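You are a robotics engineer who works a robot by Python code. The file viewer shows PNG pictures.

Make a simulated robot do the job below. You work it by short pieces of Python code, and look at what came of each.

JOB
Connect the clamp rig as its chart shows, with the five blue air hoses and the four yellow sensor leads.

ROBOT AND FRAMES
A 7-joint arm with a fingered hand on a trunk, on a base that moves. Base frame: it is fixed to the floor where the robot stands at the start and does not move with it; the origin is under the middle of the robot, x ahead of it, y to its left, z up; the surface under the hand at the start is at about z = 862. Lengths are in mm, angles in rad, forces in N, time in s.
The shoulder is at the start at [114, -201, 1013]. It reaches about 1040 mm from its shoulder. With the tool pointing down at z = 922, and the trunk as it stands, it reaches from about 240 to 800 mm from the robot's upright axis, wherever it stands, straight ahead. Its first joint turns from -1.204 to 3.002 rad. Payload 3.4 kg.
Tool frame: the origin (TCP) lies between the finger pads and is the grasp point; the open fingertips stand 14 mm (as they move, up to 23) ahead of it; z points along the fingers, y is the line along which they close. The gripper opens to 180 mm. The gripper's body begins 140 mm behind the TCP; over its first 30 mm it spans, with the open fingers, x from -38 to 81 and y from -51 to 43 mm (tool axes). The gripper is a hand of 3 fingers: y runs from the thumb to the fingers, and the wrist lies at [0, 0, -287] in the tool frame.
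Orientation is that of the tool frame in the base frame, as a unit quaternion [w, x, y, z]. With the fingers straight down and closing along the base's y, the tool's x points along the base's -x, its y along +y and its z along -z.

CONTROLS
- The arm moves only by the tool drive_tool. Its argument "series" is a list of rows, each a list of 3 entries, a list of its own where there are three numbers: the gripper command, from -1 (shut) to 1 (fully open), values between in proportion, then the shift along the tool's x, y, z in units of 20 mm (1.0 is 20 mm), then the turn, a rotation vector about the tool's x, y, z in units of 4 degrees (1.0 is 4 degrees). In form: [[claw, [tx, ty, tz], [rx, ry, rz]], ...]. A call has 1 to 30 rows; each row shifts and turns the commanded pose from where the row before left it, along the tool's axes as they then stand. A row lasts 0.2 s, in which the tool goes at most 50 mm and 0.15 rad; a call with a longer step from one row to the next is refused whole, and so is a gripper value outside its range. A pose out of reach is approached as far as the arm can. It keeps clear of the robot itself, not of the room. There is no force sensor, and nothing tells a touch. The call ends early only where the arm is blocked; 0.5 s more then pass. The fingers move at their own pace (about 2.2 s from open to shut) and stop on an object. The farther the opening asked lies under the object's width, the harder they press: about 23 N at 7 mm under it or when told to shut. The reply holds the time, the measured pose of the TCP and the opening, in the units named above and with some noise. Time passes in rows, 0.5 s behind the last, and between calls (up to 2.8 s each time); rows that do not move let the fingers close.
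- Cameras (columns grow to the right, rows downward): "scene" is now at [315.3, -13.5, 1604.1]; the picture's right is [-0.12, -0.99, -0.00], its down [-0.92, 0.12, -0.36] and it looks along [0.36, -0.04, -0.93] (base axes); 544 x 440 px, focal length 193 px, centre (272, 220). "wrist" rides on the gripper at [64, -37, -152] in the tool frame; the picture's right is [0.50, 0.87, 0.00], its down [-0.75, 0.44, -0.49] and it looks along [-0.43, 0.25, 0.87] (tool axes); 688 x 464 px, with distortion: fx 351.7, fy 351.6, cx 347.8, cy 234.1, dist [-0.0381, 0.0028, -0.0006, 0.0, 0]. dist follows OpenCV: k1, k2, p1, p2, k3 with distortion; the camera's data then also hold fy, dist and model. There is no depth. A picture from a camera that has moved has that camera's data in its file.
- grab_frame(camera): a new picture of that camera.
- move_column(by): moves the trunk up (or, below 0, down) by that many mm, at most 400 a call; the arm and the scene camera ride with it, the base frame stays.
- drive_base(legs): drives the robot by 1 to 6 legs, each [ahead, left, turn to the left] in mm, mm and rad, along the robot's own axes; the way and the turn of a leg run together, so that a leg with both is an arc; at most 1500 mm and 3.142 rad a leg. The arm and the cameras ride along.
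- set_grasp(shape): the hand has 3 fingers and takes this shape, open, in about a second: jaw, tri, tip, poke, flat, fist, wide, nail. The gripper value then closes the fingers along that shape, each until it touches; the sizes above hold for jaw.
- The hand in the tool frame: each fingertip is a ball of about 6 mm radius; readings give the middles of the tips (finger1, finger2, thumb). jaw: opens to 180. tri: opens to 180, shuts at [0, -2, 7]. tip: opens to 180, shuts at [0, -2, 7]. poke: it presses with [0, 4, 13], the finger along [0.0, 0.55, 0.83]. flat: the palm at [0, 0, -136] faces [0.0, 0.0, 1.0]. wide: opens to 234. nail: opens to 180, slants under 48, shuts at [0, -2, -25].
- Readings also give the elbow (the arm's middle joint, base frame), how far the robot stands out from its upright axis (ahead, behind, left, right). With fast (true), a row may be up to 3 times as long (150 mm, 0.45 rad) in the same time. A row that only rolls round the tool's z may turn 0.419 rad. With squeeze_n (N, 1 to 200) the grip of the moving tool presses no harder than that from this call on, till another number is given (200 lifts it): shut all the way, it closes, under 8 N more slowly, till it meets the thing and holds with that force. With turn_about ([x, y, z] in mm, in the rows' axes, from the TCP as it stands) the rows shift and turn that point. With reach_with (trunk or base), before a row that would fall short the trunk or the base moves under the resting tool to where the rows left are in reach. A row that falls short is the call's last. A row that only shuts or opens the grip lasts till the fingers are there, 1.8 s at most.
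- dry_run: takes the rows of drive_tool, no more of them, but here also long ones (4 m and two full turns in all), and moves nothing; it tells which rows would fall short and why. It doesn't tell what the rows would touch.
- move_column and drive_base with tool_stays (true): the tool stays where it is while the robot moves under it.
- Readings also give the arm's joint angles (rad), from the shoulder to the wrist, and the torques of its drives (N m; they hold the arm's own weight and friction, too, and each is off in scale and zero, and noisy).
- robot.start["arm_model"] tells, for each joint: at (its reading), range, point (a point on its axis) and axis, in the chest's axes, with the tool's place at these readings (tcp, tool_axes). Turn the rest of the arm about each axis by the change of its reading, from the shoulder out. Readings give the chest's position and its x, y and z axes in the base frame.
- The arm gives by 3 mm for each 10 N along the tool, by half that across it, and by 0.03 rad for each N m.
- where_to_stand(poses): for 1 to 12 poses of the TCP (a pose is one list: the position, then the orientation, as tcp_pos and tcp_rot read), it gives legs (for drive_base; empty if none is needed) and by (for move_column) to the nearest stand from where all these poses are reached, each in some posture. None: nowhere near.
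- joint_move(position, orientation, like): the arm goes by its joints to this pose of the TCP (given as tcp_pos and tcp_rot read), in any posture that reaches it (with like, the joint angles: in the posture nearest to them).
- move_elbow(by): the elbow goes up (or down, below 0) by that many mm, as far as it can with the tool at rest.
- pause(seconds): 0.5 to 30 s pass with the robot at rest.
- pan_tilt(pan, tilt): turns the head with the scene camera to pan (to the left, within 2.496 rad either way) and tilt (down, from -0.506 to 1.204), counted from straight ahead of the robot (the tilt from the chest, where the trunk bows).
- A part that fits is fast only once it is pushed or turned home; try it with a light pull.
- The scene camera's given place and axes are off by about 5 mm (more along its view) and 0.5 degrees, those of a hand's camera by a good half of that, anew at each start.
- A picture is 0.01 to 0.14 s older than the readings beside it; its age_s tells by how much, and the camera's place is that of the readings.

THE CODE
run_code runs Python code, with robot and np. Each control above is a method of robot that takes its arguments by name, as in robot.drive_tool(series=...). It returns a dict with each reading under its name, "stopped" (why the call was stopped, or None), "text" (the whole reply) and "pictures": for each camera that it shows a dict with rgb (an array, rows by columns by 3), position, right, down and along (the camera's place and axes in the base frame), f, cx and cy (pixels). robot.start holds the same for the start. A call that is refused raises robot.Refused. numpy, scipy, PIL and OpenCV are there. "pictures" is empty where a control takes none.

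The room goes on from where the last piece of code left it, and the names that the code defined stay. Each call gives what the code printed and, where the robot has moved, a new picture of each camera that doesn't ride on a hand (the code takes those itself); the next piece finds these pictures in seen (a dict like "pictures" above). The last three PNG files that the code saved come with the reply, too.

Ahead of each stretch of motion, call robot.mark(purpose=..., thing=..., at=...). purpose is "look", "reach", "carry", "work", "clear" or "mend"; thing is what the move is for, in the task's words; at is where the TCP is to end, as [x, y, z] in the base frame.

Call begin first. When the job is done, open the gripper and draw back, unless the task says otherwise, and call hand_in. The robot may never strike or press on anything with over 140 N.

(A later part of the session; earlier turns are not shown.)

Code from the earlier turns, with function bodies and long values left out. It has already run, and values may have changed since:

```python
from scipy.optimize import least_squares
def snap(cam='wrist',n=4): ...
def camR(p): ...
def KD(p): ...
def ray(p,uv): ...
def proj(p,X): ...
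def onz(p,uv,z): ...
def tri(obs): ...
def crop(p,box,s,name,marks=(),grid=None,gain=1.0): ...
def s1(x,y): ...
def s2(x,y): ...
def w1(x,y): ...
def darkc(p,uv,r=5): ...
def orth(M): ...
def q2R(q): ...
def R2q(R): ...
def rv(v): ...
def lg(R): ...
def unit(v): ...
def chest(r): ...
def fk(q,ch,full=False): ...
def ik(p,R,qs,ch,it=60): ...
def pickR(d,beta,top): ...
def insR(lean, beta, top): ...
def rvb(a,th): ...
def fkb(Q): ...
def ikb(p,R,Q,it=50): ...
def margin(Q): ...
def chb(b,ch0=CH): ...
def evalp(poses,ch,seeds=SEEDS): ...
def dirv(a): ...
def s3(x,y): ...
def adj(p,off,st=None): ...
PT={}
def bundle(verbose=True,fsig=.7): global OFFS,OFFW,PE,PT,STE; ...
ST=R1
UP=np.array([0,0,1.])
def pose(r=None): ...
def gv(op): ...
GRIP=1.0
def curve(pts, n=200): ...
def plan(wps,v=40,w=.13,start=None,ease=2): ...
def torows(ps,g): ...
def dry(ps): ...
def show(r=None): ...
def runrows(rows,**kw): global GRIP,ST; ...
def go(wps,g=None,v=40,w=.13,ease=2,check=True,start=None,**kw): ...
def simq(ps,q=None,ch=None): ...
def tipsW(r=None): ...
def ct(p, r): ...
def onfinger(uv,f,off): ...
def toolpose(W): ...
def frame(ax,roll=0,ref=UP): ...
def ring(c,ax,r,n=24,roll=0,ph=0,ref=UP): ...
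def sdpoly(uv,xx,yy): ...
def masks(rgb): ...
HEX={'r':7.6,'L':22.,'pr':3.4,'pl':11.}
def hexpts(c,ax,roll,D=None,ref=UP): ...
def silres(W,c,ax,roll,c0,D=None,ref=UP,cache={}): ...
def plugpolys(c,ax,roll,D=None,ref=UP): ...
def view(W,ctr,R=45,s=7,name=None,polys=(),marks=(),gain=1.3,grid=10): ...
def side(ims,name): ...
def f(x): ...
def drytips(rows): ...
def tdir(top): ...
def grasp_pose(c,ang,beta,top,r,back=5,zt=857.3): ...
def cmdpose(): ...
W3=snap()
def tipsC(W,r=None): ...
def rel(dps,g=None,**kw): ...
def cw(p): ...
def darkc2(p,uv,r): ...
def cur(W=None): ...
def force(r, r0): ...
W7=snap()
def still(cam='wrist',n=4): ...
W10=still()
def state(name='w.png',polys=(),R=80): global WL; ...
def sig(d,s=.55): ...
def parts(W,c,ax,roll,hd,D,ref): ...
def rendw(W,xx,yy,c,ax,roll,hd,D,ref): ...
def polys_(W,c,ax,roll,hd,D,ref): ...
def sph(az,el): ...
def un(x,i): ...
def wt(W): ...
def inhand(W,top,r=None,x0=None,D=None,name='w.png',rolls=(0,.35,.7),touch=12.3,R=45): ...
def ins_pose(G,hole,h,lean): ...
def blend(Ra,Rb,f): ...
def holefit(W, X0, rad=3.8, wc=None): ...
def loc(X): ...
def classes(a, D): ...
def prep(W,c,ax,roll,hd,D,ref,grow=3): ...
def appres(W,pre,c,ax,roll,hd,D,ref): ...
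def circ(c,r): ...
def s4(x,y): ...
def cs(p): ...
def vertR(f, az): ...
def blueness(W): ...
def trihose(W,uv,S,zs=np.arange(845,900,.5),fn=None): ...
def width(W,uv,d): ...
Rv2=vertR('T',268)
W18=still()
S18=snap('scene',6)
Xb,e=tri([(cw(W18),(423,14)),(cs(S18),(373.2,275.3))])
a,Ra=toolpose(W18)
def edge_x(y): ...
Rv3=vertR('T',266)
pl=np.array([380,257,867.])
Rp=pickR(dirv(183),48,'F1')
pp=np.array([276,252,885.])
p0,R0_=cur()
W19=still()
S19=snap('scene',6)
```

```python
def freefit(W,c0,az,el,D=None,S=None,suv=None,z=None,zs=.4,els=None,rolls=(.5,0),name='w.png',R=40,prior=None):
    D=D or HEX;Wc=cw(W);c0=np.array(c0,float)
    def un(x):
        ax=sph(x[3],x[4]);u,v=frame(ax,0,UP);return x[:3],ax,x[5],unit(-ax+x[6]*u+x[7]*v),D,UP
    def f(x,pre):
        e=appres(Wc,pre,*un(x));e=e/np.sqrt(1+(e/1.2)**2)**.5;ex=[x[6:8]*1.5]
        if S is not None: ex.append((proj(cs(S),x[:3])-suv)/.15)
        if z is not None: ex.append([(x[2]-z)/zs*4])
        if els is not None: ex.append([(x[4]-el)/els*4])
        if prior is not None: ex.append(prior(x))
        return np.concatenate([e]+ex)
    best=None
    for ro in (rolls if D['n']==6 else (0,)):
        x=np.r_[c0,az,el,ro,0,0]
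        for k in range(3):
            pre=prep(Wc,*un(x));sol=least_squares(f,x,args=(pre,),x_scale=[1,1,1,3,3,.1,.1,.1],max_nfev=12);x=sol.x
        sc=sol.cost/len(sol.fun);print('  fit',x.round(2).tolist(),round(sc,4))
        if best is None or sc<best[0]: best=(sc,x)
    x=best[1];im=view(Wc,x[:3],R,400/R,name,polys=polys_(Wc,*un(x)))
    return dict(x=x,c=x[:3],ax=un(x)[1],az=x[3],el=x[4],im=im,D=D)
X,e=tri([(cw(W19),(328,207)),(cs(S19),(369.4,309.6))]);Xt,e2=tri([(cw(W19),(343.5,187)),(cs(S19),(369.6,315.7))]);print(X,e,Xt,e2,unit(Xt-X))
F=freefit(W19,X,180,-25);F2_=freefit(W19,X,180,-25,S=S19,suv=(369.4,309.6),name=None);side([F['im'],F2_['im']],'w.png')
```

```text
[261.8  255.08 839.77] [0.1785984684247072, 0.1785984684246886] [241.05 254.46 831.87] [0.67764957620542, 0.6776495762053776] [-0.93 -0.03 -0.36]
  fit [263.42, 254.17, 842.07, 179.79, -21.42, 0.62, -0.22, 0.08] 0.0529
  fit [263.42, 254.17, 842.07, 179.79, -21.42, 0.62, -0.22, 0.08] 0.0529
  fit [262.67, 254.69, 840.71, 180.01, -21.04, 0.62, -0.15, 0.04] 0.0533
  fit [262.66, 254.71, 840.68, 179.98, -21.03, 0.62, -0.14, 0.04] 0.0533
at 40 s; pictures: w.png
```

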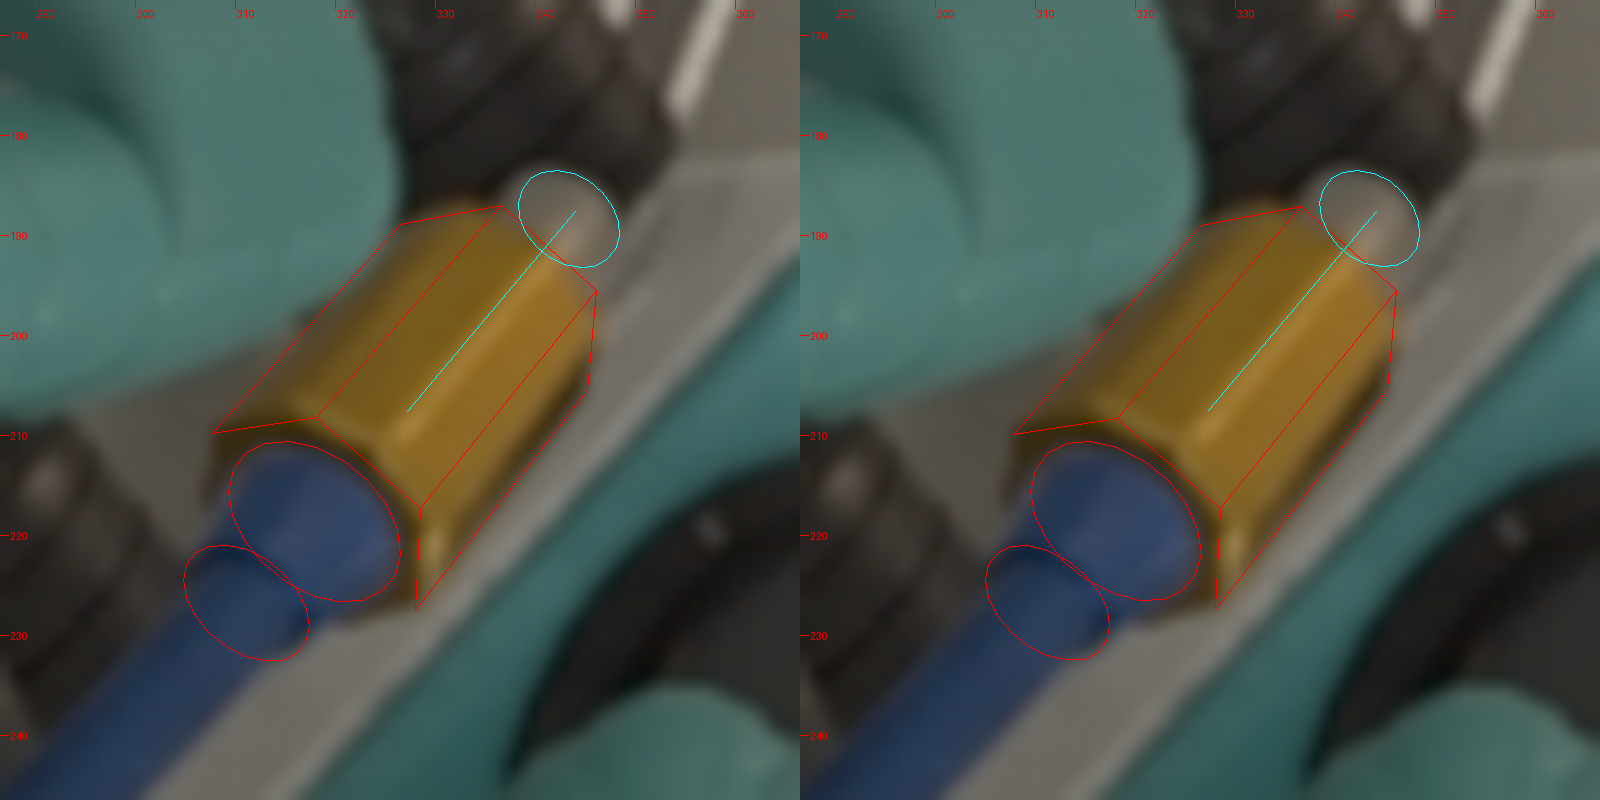

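```python
def tri_pose(c,az,el,pitch,top,back=2,up=1.):
    ax=sph(az,el);u,v=frame(ax,0,UP);R=pickR(dirv(az),pitch,top)
    return np.array(c)-back*ax+up*u-R@[0,0,7.3],R
pg,Rg=tri_pose([262.8,254.6,841.2],180,-21,50,'F1',up=1.5)
go([(pg+[0,0,18],Rg),(pg,Rg)],g=gv(28),v=14,start=cur(W19));Rb=ST
a=state(None);W20=WL;print(toolpose(WL)[0]-pg)
F=freefit(W20,[262.8,254.6,841.2],180,-21,rolls=(.6,),name=None);side([a,F['im']],'w.png')
at,Rt=toolpose(W20);print('in tool',Rt.T@(F['c']-at),Rt.T@F['ax'])
```

```text
t 41.6 tcp [270.4, 257.6, 853.8] open 27.2 tips [[18.1, 9.5, 7.7], [-14.2, 11.0, 5.5], [0.1, -18.9, 7.1]] 
  q [0.424, 2.131, -0.33, 2.227, -0.873, 1.693, 1.546] tq [6.45, 14.39, 5.76, -2.84, -0.36, -1.56, -0.23] elbow [184.3, 57.0, 1213.6] stop None
  rows 5 err [1.58 3.   4.89] [-0.22 -0.69 -0.25]
tool [270.38 255.88 852.77] tipsW [[249.7, 255.2, 859.8], [272.2, 272.5, 844.2], [273.0, 239.4, 841.4]] radii [20.44 17.96 18.9 ] seps [32.4, 33.6, 33.2]
[1.56 1.28 3.86]
  fit [263.88, 254.86, 840.85, 182.6, -20.28, 0.34, -0.16, 0.08] 0.0826
in tool [-1.69 -2.16 13.33] [0.46 0.21 0.86]
at 42 s; pictures: scene, w.png
```

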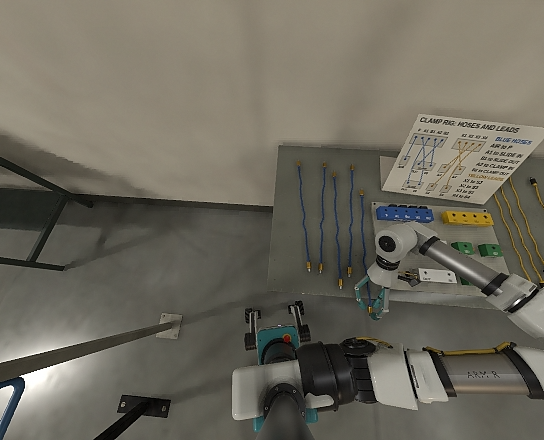

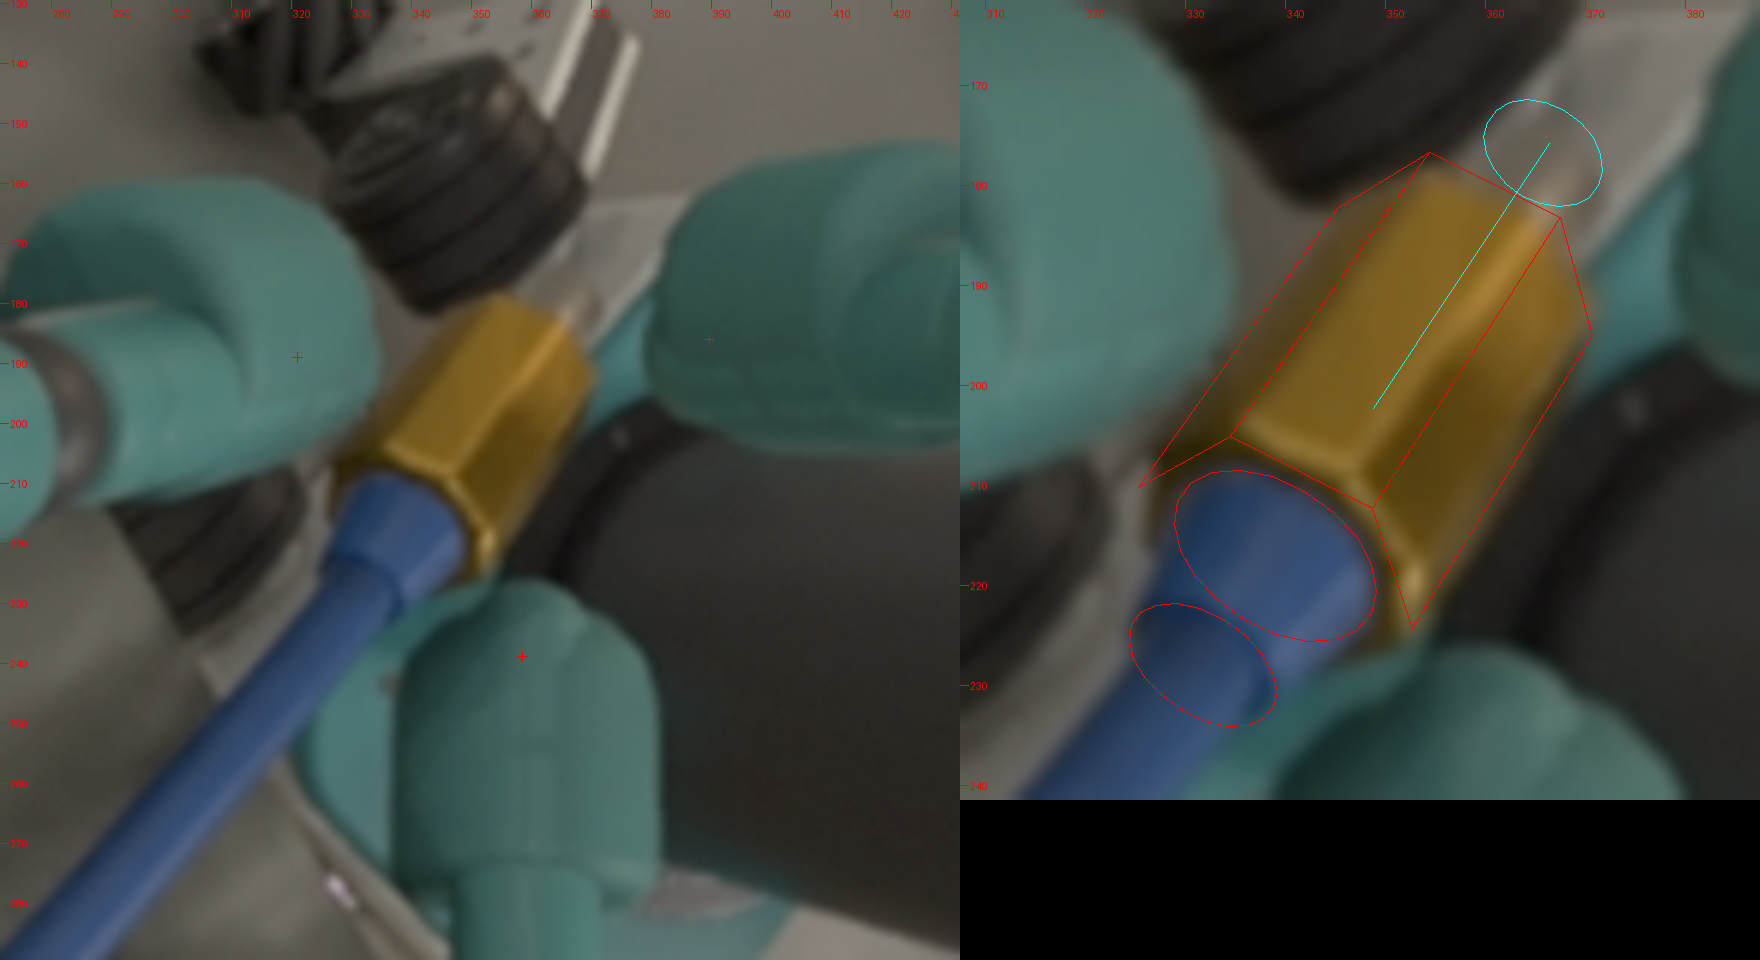

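```python
robot.mark(purpose='mend',thing='near plug of the first blue air hose',at=[250,255,845])
rel([[0,0,3],[0,0,0]],g=[GRIP,-1],squeeze_n=5)
p0,R0_=cur();Rg=pickR(dirv(180),57,'F1')
go([(p0+[-19,0,-8],Rg)],v=10,w=.06,start=(p0,R0_))
a=state(None);print(force(ST,Rb))
rel([[0,0,0],[0,0,0]],g=gv(26))
b=state(None);W21=WL
F=freefit(W21,[247,255,831],180,-30,rolls=(.5,),name=None);side([a,b],'w.png');F['im'].save('w2.png')
at,Rt=toolpose(W21);print('in tool',Rt.T@(F['c']-at),Rt.T@F['ax'])
```

```text
t 42.6 tcp [270.7, 257.4, 854.1] open 5.6 tips [[8.7, 5.1, 7.8], [-12.2, 9.4, 7.3], [-0.3, -11.8, 8.9]] 
  q [0.417, 2.131, -0.321, 2.225, -0.871, 1.695, 1.543] tq [7.11, 16.43, 7.11, -2.92, 0.72, 0.73, -0.07] elbow [189.1, 63.0, 1212.4] stop None
t 44.2 tcp [251.2, 256.7, 845.0] open 7.1 tips [[4.9, 2.9, 5.7], [-12.2, 9.4, 7.3], [-0.3, -10.3, 7.4]] 
  q [0.632, 2.166, -0.485, 2.335, -0.922, 1.621, 1.541] tq [4.54, 14.72, 6.6, -3.32, 0.89, 0.78, -0.09] elbow [138.9, 60.1, 1219.7] stop None
  rows 5 err [-1.1  -0.1   0.01] [-0.07  0.16  0.12]
tool [251.13 256.72 843.97] tipsW [[243.2, 256.8, 842.3], [252.0, 271.0, 834.7], [251.6, 248.0, 834.8]] radii [ 5.69 15.4  10.3 ] seps [18.4, 14.3, 23.0]
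[  2.54   1.63 -10.76]
t 45.5 tcp [251.1, 256.7, 845.1] open 26.4 tips [[15.6, 9.1, 7.4], [-17.2, 10.4, 7.6], [-0.2, -19.9, 6.9]] 
  q [0.63, 2.166, -0.483, 2.335, -0.922, 1.621, 1.541] tq [5.12, 15.24, 6.48, -3.1, 0.83, 0.6, -0.11] elbow [138.9, 60.1, 1219.7] stop None
tool [251.16 256.73 844.  ] tipsW [[232.0, 256.8, 847.7], [255.1, 274.4, 832.4], [255.8, 239.6, 832.7]] radii [18.06 20.1  19.9 ] seps [32.8, 33.0, 34.8]
  fit [250.45, 258.35, 825.66, 174.99, -38.37, 0.67, -0.48, 0.5] 0.0446
in tool [-9.   -3.36 15.73] [0.24 0.21 0.95]
at 46 s; pictures: scene, w.png, w2.png
```

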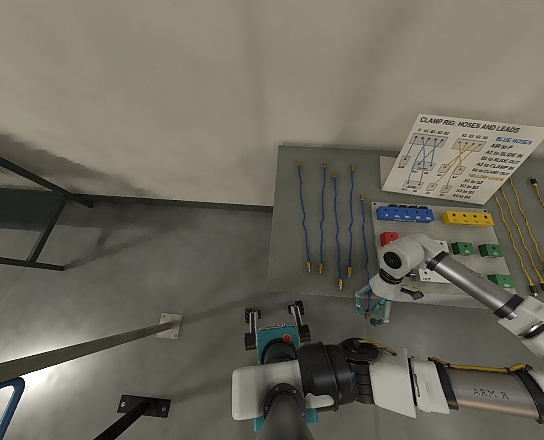

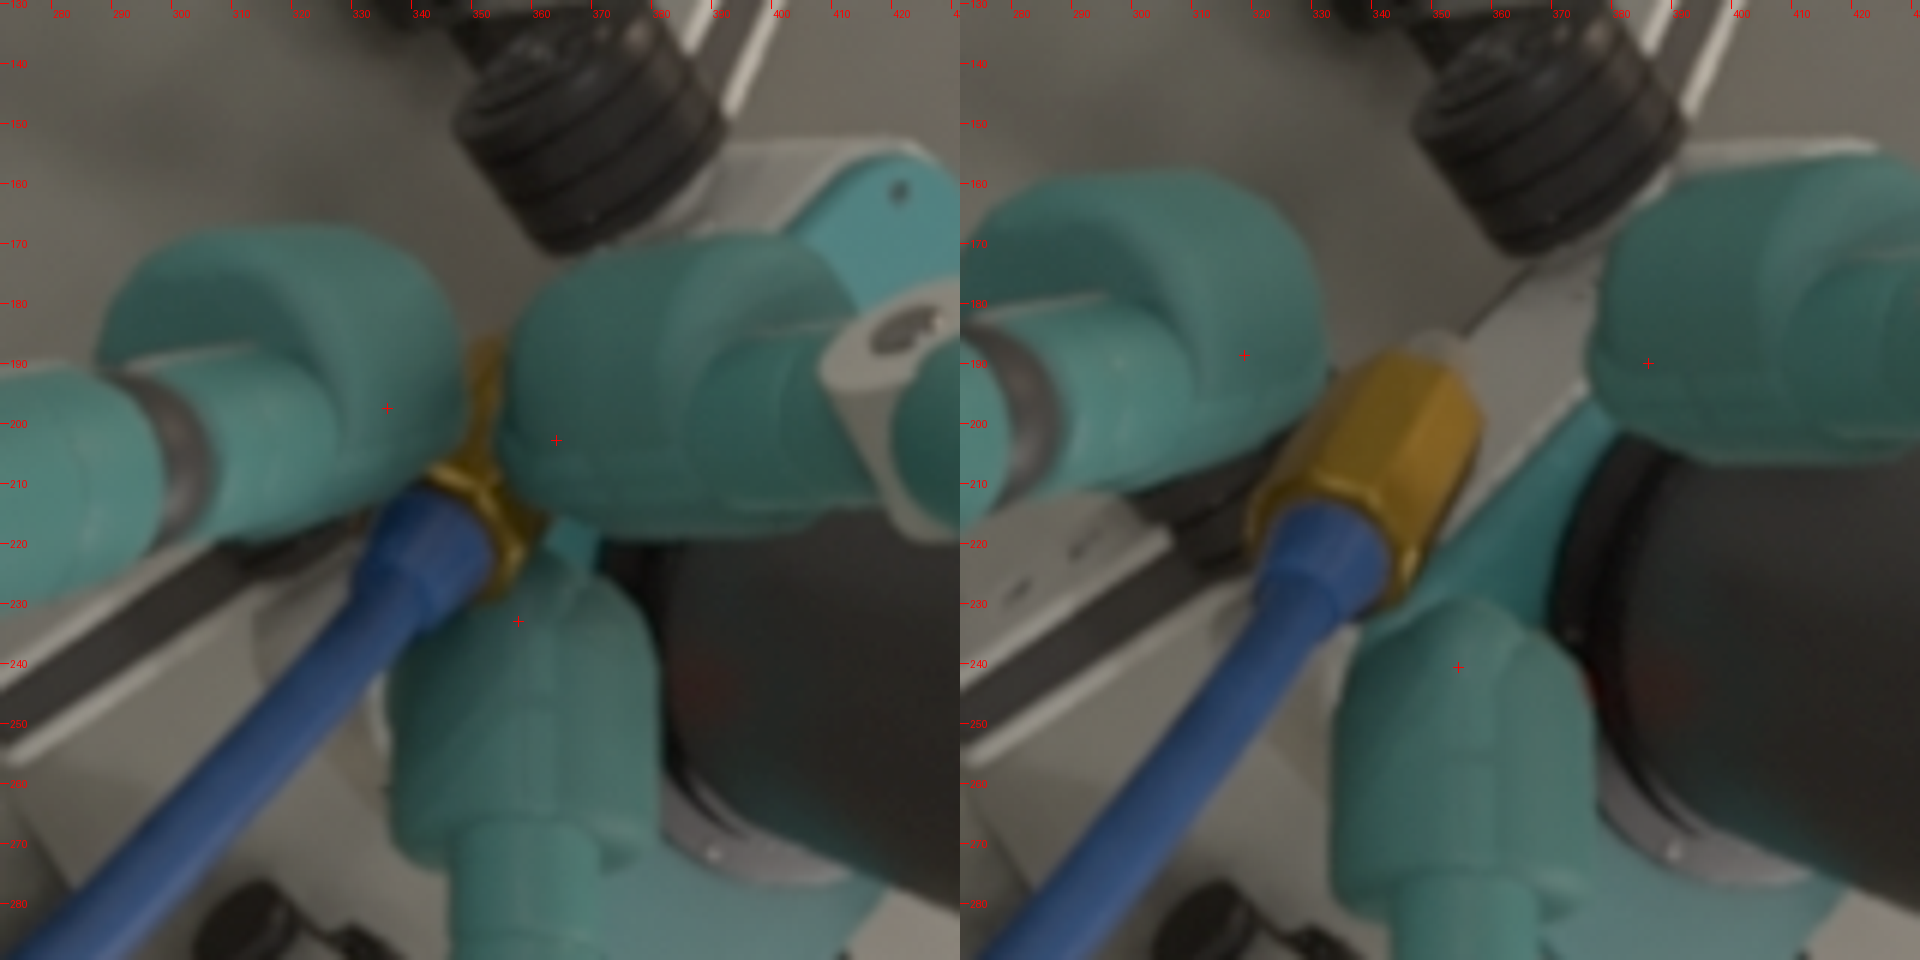

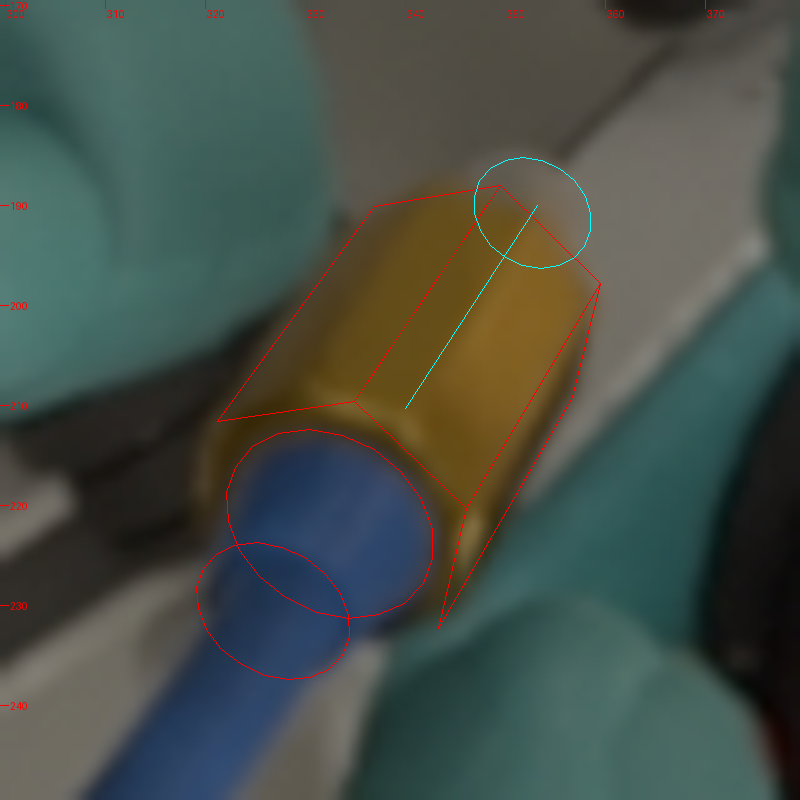

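```python
def fingerpts(p,R,r,tips=None):
    out=[]
    for i,f in enumerate(('F1','F2','T')):
        e=tdir(f);z=np.array([0,0,1.]);tip=e*r+7.2*z if tips is None else np.array(tips[i]);rt=tip@e;off=tip-(e*rt+7.2*z)
        K=[tip,e*(rt+24.5-.12*(rt-24))-29.5*z+off*.8,e*(62+.45*(rt-24))-78*z+off*.4,e*38-136*z];rad=[6.3,8.5,10,11]
        for j in range(3):
            for s in np.linspace(0,1,12,endpoint=False): out.append(np.r_[p+R@(K[j]*(1-s)+K[j+1]*s),rad[j]*(1-s)+rad[j+1]*s])
    for zz,rr in((-160,45),(-200,42),(-240,45),(-290,68)): out.append(np.r_[p+R@[0,0,zz],rr])
    out.append(np.r_[p+R@[66,-38,-160],22]);return np.array(out)
RY=rv([0,0,np.radians(-5.3)])
def boxd(P,c,half):
    q=np.abs((P[:,:3]-c)@RY)-half;return np.linalg.norm(np.maximum(q,0),axis=1)+np.minimum(q.max(1),0)-P[:,3]
def clear(p,R,r,tips=None,verbose=False):
    P=fingerpts(p,R,r,tips);d={}
    dx=np.maximum(0,edge_x(P[:,1])-P[:,0]);d['table']=(np.hypot(dx,np.maximum(0,P[:,2]-851))-P[:,3]).min()
    h={k:loc(v) for k,v in PT.items()};ex=RY[:,0]
    d['plate']=boxd(P,np.r_[((h['scFL']+h['scNR'])/2)[:2],856.5],[175,234,5.5]).min()
    for nm_,c,half in[('valve',h['B1']-9*ex,[22,100,0]),('AIR',h['AIR']-10*ex,[22,22,0]),('clamp',(h['CIN']+h['COUT'])/2-8*ex,[20,61,0]),('slide',(h['SIN']+h['SOUT'])/2-8*ex,[20,61,0]),('X',(h['X2']+h['X3'])/2-9*ex,[22,83,0])]+[(k,h[k]-9*ex,[22,23,0]) for k in('S1','S2','S3','S4')]:
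        d[nm_]=boxd(P,c-[0,0,20],np.array(half)+[0,0,20]).min()
    n=unit([-.91,.09,.41]);Pc=P[(P[:,1]<117+P[:,3])&(P[:,1]>-295-P[:,3])&(P[:,2]<1150+P[:,3])]
    if len(Pc): d['chart']=((Pc[:,:3]-[740,117,851])@n-Pc[:,3]).min()
    return {k:round(float(v),1) for k,v in d.items() if v<25}
print('earlier contact',clear(*toolpose(W20),20,tips=[[18.1,9.5,7.7],[-14.2,11,5.5],[.1,-18.9,7.1]]))
for pit in(55,58,61,64):
    pg,Rg=tri_pose(F['c'],177,-38,pit,'F1',back=2.5,up=1);print(pit,clear(pg,Rg,19),clear(pg,Rg,13))
```

```text
earlier contact {'table': -1.5, 'plate': 9.4}
55 {'table': -4.6, 'plate': 10.1} {'table': -2.3, 'plate': 11.6}
58 {'table': -1.7, 'plate': 14.4} {'table': 0.5, 'plate': 16.0}
61 {'table': 0.9, 'plate': 18.6} {'table': 3.3, 'plate': 20.3}
64 {'table': 3.4, 'plate': 22.7} {'table': 5.9, 'plate': 24.5}
at 46 s; pictures: none, as the robot has not moved
```

```python
pg,Rg=tri_pose(F['c'],177,-38,61,'F1',back=2.5,up=.5)
robot.mark(purpose='reach',thing='near plug of the first blue air hose',at=pg.tolist())
go([(pg,Rg)],v=8,w=.06,start=cur(W21));a=state(None);print(toolpose(WL)[0]-pg)
rel([[0,0,0],[0,0,0]],g=-1,squeeze_n=6);b=state(None);W22=WL;side([a,b],'w.png')
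```

```text
t 46.9 tcp [255.1, 257.6, 834.0] open 25.8 tips [[15.6, 9.1, 7.4], [-15.9, 10.9, 7.7], [-0.1, -18.7, 7.5]] 
  q [0.716, 2.194, -0.564, 2.363, -0.946, 1.55, 1.564] tq [4.49, 15.01, 6.12, -3.27, 0.46, 0.15, -0.07] elbow [119.4, 60.5, 1218.6] stop None
  rows 4 err [-0.54 -0.47  0.02] [-0.21 -0.29 -0.08]
tool [256.51 257.6  834.23] tipsW [[237.1, 258.7, 836.4], [261.1, 274.7, 823.4], [260.3, 241.2, 823.2]] radii [18.06 19.28 18.7 ] seps [31.6, 31.9, 33.6]
[ 0.87 -0.48  0.25]
t 47.9 tcp [255.3, 257.4, 833.6] open 14.8 tips [[10.0, 5.9, 6.8], [-12.6, 7.2, 6.7], [0.1, -13.3, 7.1]] 
  q [0.712, 2.194, -0.564, 2.363, -0.946, 1.55, 1.566] tq [3.77, 14.16, 6.22, -3.28, 0.83, 0.55, -0.11] elbow [119.0, 60.4, 1219.2] stop None
tool [256.61 257.36 833.76] tipsW [[243.2, 258.2, 833.4], [260.5, 269.7, 824.3], [258.3, 245.6, 824.4]] radii [11.61 14.51 13.3 ] seps [22.6, 21.6, 24.1]
at 48 s; pictures: scene, w.png
```

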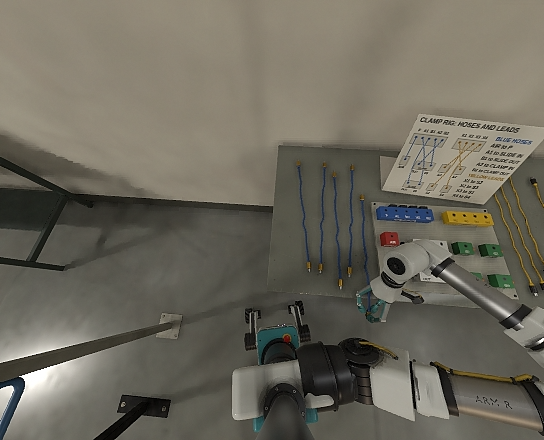

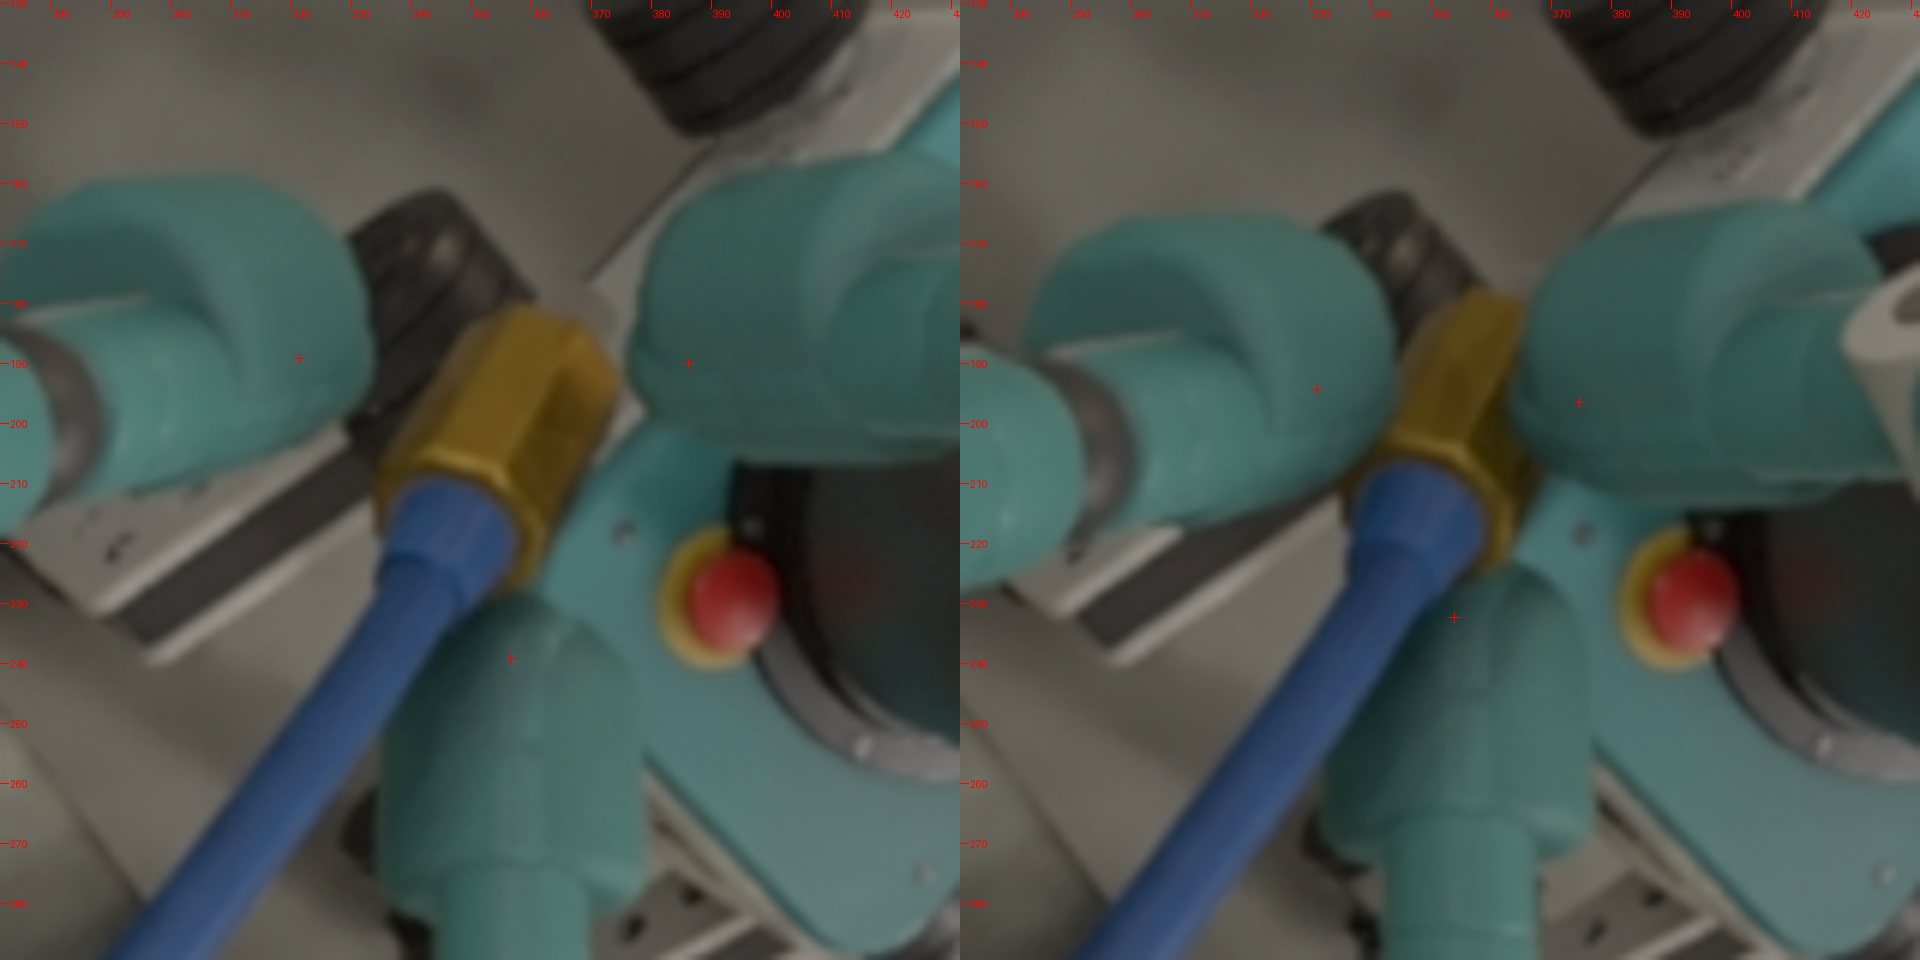

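```python
def inhand(W,top,r=None,x0=None,D=None,name='w.png',rolls=(.1,.45,.8),touch=12.6,R=42,b0=20):
    D=D or HEX;Wt=wt(W);t=tdir(top);z=np.array([0,0,1.]);s=np.cross(z,t);ft=np.array((r or ST)['fingertips']);mid=ft.mean(0)
    def un(x):
        b,y=np.radians(x[3:5]);ax=unit(np.cos(b)*z+np.sin(b)*t+np.tan(y)*s);up=unit(t-ax*(t@ax));sd=np.cross(ax,up)
        return mid+x[0]*ax+x[1]*up+x[2]*sd,ax,x[5],unit(-ax+x[6]*up+x[7]*sd),D,t
    def dist(x):
        c,ax=un(x)[:2];return np.linalg.norm(np.cross(ft-c,ax),axis=1)
    def f(x,pre):
        d=dist(x);e=appres(Wt,pre,*un(x));e=e/np.sqrt(1+(e/1.2)**2)**.5
        return np.r_[e,(d-d.mean())/.22,(d.mean()-touch)/1.,x[6:8]*1.5]
    best=None
    for ro in ((rolls if D['n']==6 else (0,)) if x0 is None else (x0[5],)):
        x=np.array([3,0,0,b0,0,ro,0,0.]) if x0 is None else np.array(x0,float)
        for k in range(3):
            pre=prep(Wt,*un(x));sol=least_squares(f,x,args=(pre,),x_scale=[1,1,1,3,3,.1,.1,.1],max_nfev=12);x=sol.x
        sc=sol.cost/len(sol.fun);c,ax=un(x)[:2];print('  fit',x.round(2).tolist(),round(sc,4),dist(x),'tip',c+ax*(D['L']/2+D['pl']))
        if best is None or sc<best[0]: best=(sc,x)
    x=best[1];c,ax=un(x)[:2];tip=c+ax*(D['L']/2+D['pl'])
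    im=view(Wt,c,R,420/R,name,polys=polys_(Wt,*un(x)))
    print('centre',c,'axis',ax,'tip',tip);return dict(x=x,c=c,ax=ax,tip=tip,im=im,D=D,top=top)
G=inhand(W22,'F1')
```

```text
fit [6.55, -1.31, 0.22, 20.3, -2.39, 0.19, 0.16, -0.18] 0.0472 [12.94 12.8  12.9 ] tip [ 7.78  3.67 35.86]
  fit [6.54, -1.31, 0.22, 20.28, -2.36, 0.19, 0.16, -0.18] 0.0469 [12.94 12.79 12.9 ] tip [ 7.76  3.67 35.86]
  fit [6.92, -1.25, 0.31, 20.62, -1.63, 0.75, 0.24, -0.2] 0.0538 [12.85 12.75 13.  ] tip [ 7.84  4.28 36.15]
centre [ 0.1   0.39 13.46] axis [0.32 0.14 0.94] tip [ 7.76  3.67 35.86]
at 48 s; pictures: w.png
```

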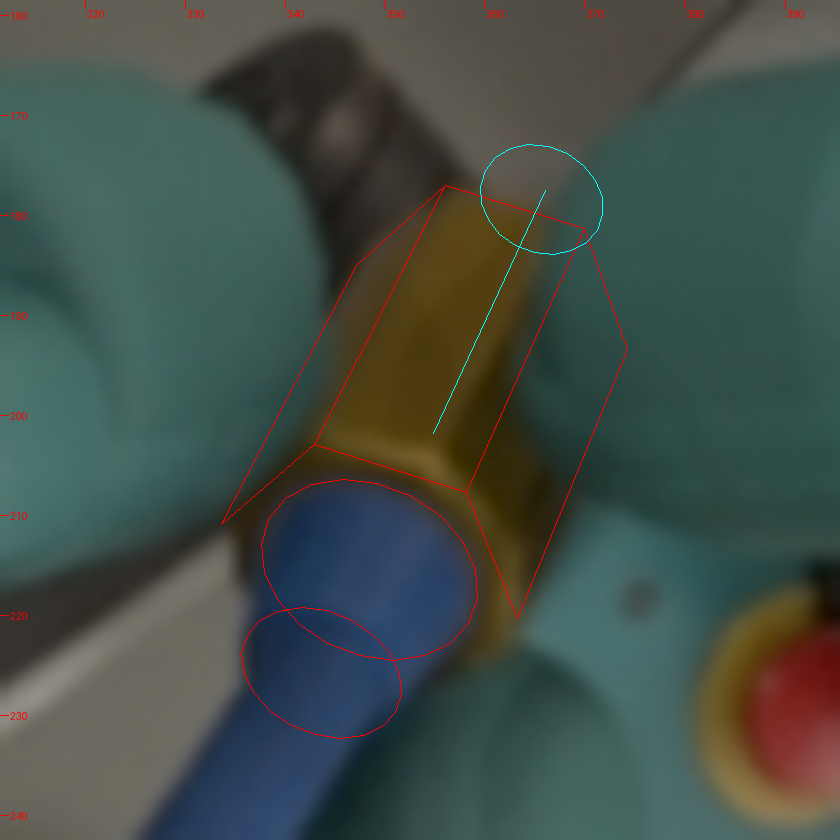

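```python
hole=loc(PT['AIR']);p0,R0_=cur(W22);pi,Ri=ins_pose(G,hole,14,185)
robot.mark(purpose='carry',thing='near plug of the first blue air hose, into AIR',at=(pi-[0,0,26]).tolist())
wps=[(p0+[0,0,120],blend(R0_,Ri,.15)),(pi+[-20,15,65],blend(R0_,Ri,.9)),(pi,Ri)]
print([clear(p,R,13) for p,R in plan(wps,start=(p0,R0_))])
go(wps,v=30,w=.11,start=(p0,R0_))
W23=still();G=inhand(W23,'F1');X,r_,n,uv=holefit(W23,hole);a,Ra=toolpose(W23);print('hole',X,X-hole,r_,n,'tip-hole',a+Ra@G['tip']-X,'axis',Ra@G['ax'])
crop(W23,(0,0,688,464),2,'w2.png',gain=1.2)
```

```text
[{'table': 2.7, 'plate': 19.8}, {'table': 11.1}, {}, {}, {}, {}, {}, {}, {}, {}, {}, {}, {}]
t 51.5 tcp [510.0, 150.5, 954.9] open 13.9 tips [[10.0, 5.9, 6.8], [-10.5, 7.1, 6.7], [-0.2, -11.6, 7.7]] 
  q [1.1, 2.093, -0.529, 1.923, -1.101, 1.37, 1.127] tq [3.65, 14.76, 8.6, -4.03, 0.7, -0.21, -0.1] elbow [71.0, 38.9, 1160.9] stop None
  rows 15 err [-0.72  1.59  1.15] [ 0.39  0.29 -0.01]
  fit [4.84, -0.95, -0.3, 17.13, 1.0, 0.2, 0.01, -0.15] 0.067 [12.09 11.99 11.3 ] tip [ 6.21  4.42 34.81]
  fit [5.08, -0.81, -0.14, 17.88, 2.22, 0.64, 0.1, -0.14] 0.063 [11.92 11.92 11.47] tip [ 6.31  5.39 34.88]
  fit [5.3, -0.81, -0.12, 18.49, 2.04, 0.66, 0.38, -0.29] 0.0651 [11.88 11.89 11.49] tip [ 6.65  5.52 35.01]
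centre [ 0.42  0.92 12.16] axis [0.25 0.19 0.95] tip [ 6.31  5.39 34.88]
hole [516.08 149.76 903.14] [ 1.06 -0.4   0.  ] 4.088042907899849 36 tip-hole [ 0.12  3.23 14.93] axis [ 0.03  0.09 -1.  ]
at 52 s; pictures: scene, w.png, w2.png
```

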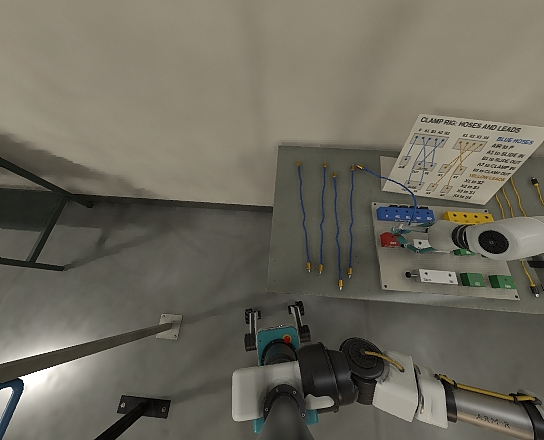

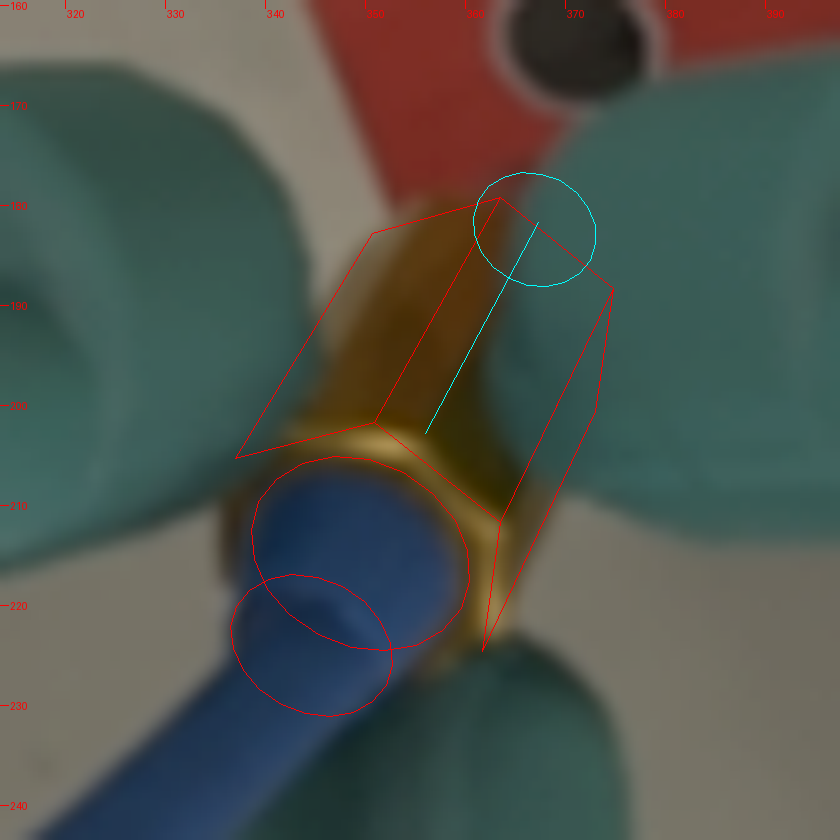

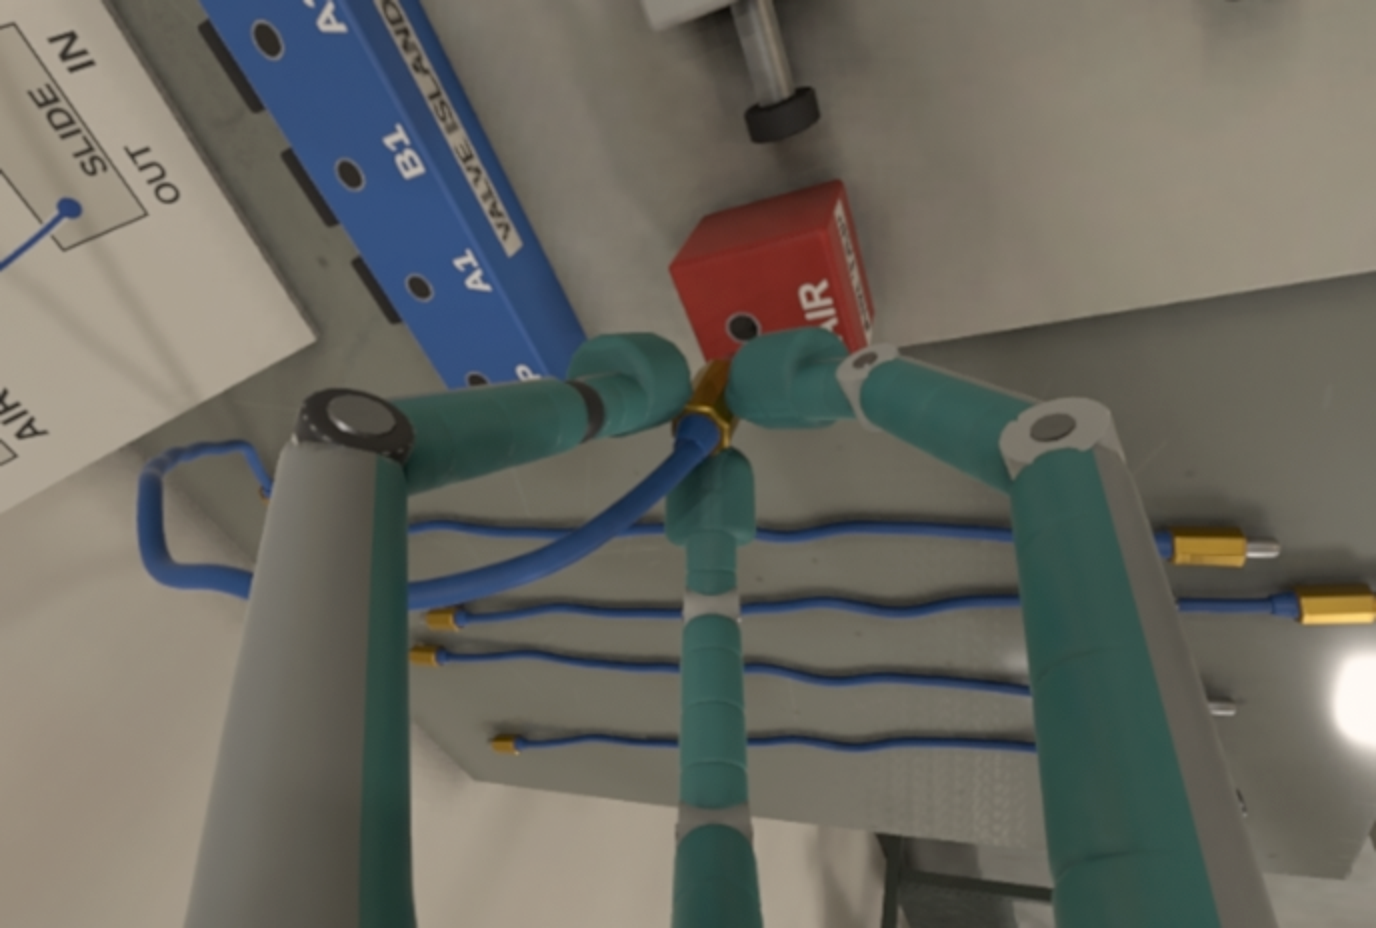

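```python
def rendw(W,xx,yy,c,ax,roll,hd,D,ref):
    P,faces=parts(W,c,ax,roll,hd,D,ref);m={k:sig(sdpoly(proj(W,v),xx,yy)) for k,v in P.items()}
    rest=(1-m['hose'])*(1-m['boot']);ws=[m['hose'],m['bend']*(1-m['hose']),np.clip(m['boot']-m['bend'],0,1)*(1-m['hose'])]
    if D['n']<=8: fs=[sig(sdpoly(proj(W,q),xx,yy))*np.clip(v*8,0,1) if v>0.01 else 0*xx for q,v in faces]+[m['rear']]
    else: fs=[np.clip(m['body']-m['rear'],0,1),m['rear']]
    tot=np.sum(fs,0)+1e-9;ws+=[f/tot*m['body']*rest for f in fs];ws.append(m['pin']*(1-m['body'])*rest)
    return np.array(ws).T
def polys_(W,c,ax,roll,hd,D,ref):
    P,faces=parts(W,c,ax,roll,hd,D,ref);cl=lambda a:np.r_[a,a[:1]]
    out=[cl(q) for q,v in faces if v>0] if D['n']<=8 else [cl(P['body'][:D['n']]),cl(P['rear'])]
    return out+[cl(P['boot'][:20]),cl(P['bend']),(cl(P['pin'][20:40]),'cyan'),(np.array([c,c+unit(ax)*(D['L']/2+D['pl'])]),'cyan')]
HEX['n']=8
Ws=[cw(W7),cw(W10),cw(W3)];keys=['r','L','br0','br1','bl','hr']
x=np.r_[[HEX[k] for k in keys],[361.6,262.2,172,0,5],[361.3,265.5,173,0,5],[359,257.2,168,0,5]]
def un(x,i):
    v=x[6+5*i:11+5*i];return np.array([v[0],v[1],857.8]),sph(v[2],0),v[3],sph(v[2]+180+v[4],-8),dict(HEX,**dict(zip(keys,x[:6]))),UP
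for it in range(2):
    pres=[prep(W,*un(x,i)) for i,W in enumerate(Ws)]
    x=least_squares(lambda x:np.concatenate([appres(W,pres[i],*un(x,i)) for i,W in enumerate(Ws)]),x,x_scale=np.r_[np.ones(6),[1,1,3,.1,5]*3],loss='soft_l1',f_scale=.5,max_nfev=15).x
print(x[:6],x[6:].reshape(3,5))
side([view(W,un(x,i)[0],40,7,polys=polys_(W,*un(x,i))) for i,W in enumerate(Ws)],'w2.png');HEX.update(dict(zip(keys,x[:6])))
def inhand(W,top,r=None,x0=None,D=None,name='w.png',rolls=(-.26,0,.26),touch=12.6,R=42,b0=20):
    D=D or HEX;Wt=wt(W);t=tdir(top);z=np.array([0,0,1.]);s=np.cross(z,t);ft=np.array((r or ST)['fingertips']);mid=ft.mean(0)
    def un(x):
        b,y=np.radians(x[3:5]);ax=unit(np.cos(b)*z+np.sin(b)*t+np.tan(y)*s);up=unit(t-ax*(t@ax));sd=np.cross(ax,up)
        return mid+x[0]*ax+x[1]*up+x[2]*sd,ax,x[5],unit(-ax+x[6]*up+x[7]*sd),D,t
    def dist(x):
        c,ax=un(x)[:2];return np.linalg.norm(np.cross(ft-c,ax),axis=1)
    def f(x,pre):
        d=dist(x);e=appres(Wt,pre,*un(x));e=e/np.sqrt(1+(e/1.2)**2)**.5
        return np.r_[e,(d-d.mean())/.22,(d.mean()-touch)/1.,x[6:8]*1.5]
    best=None
    for ro in ((rolls if D['n']<=8 else (0,)) if x0 is None else (x0[5],)):
        x=np.array([3,0,0,b0,0,ro,0,0.]) if x0 is None else np.array(x0,float)
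        for k in range(3):
            pre=prep(Wt,*un(x));sol=least_squares(f,x,args=(pre,),x_scale=[1,1,1,3,3,.1,.1,.1],max_nfev=12);x=sol.x
        sc=sol.cost/len(sol.fun);c,ax=un(x)[:2];print('  fit',x.round(2).tolist(),round(sc,4),dist(x),'tip',c+ax*(D['L']/2+D['pl']))
        if best is None or sc<best[0]: best=(sc,x)
    x=best[1];c,ax=un(x)[:2];tip=c+ax*(D['L']/2+D['pl'])
    im=view(Wt,c,R,420/R,name,polys=polys_(Wt,*un(x)))
    print('centre',c,'axis',ax,'tip',tip);return dict(x=x,c=c,ax=ax,tip=tip,im=im,D=D,top=top)
G=inhand(W23,'F1');print('tip-hole',a+Ra@G['tip']-X,'axis',Ra@G['ax'])
```

```text
[ 7.72 23.58  5.71  4.04  8.07  3.08] [[361.5  261.85 172.85  -0.     5.17]
 [361.16 265.38 173.2   -0.01   6.71]
 [358.96 257.12 168.    -0.02   5.51]]
  fit [5.55, -1.1, -0.01, 18.45, 1.18, -0.26, 0.18, -0.2] 0.0583 [12.18 11.65 11.49] tip [ 6.6   5.11 35.24]
  fit [5.55, -1.1, -0.01, 18.45, 1.18, -0.26, 0.18, -0.2] 0.0583 [12.18 11.65 11.49] tip [ 6.6   5.11 35.24]
  fit [5.51, -1.09, -0.01, 18.39, 1.19, 0.51, 0.14, -0.18] 0.0577 [12.17 11.66 11.49] tip [ 6.57  5.1  35.21]
centre [ 0.32  0.92 12.64] axis [0.26 0.18 0.95] tip [ 6.57  5.1  35.21]
tip-hole [ 0.18  2.87 14.57] axis [ 0.02  0.07 -1.  ]
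at 52 s; pictures: w2.png, w.png
```

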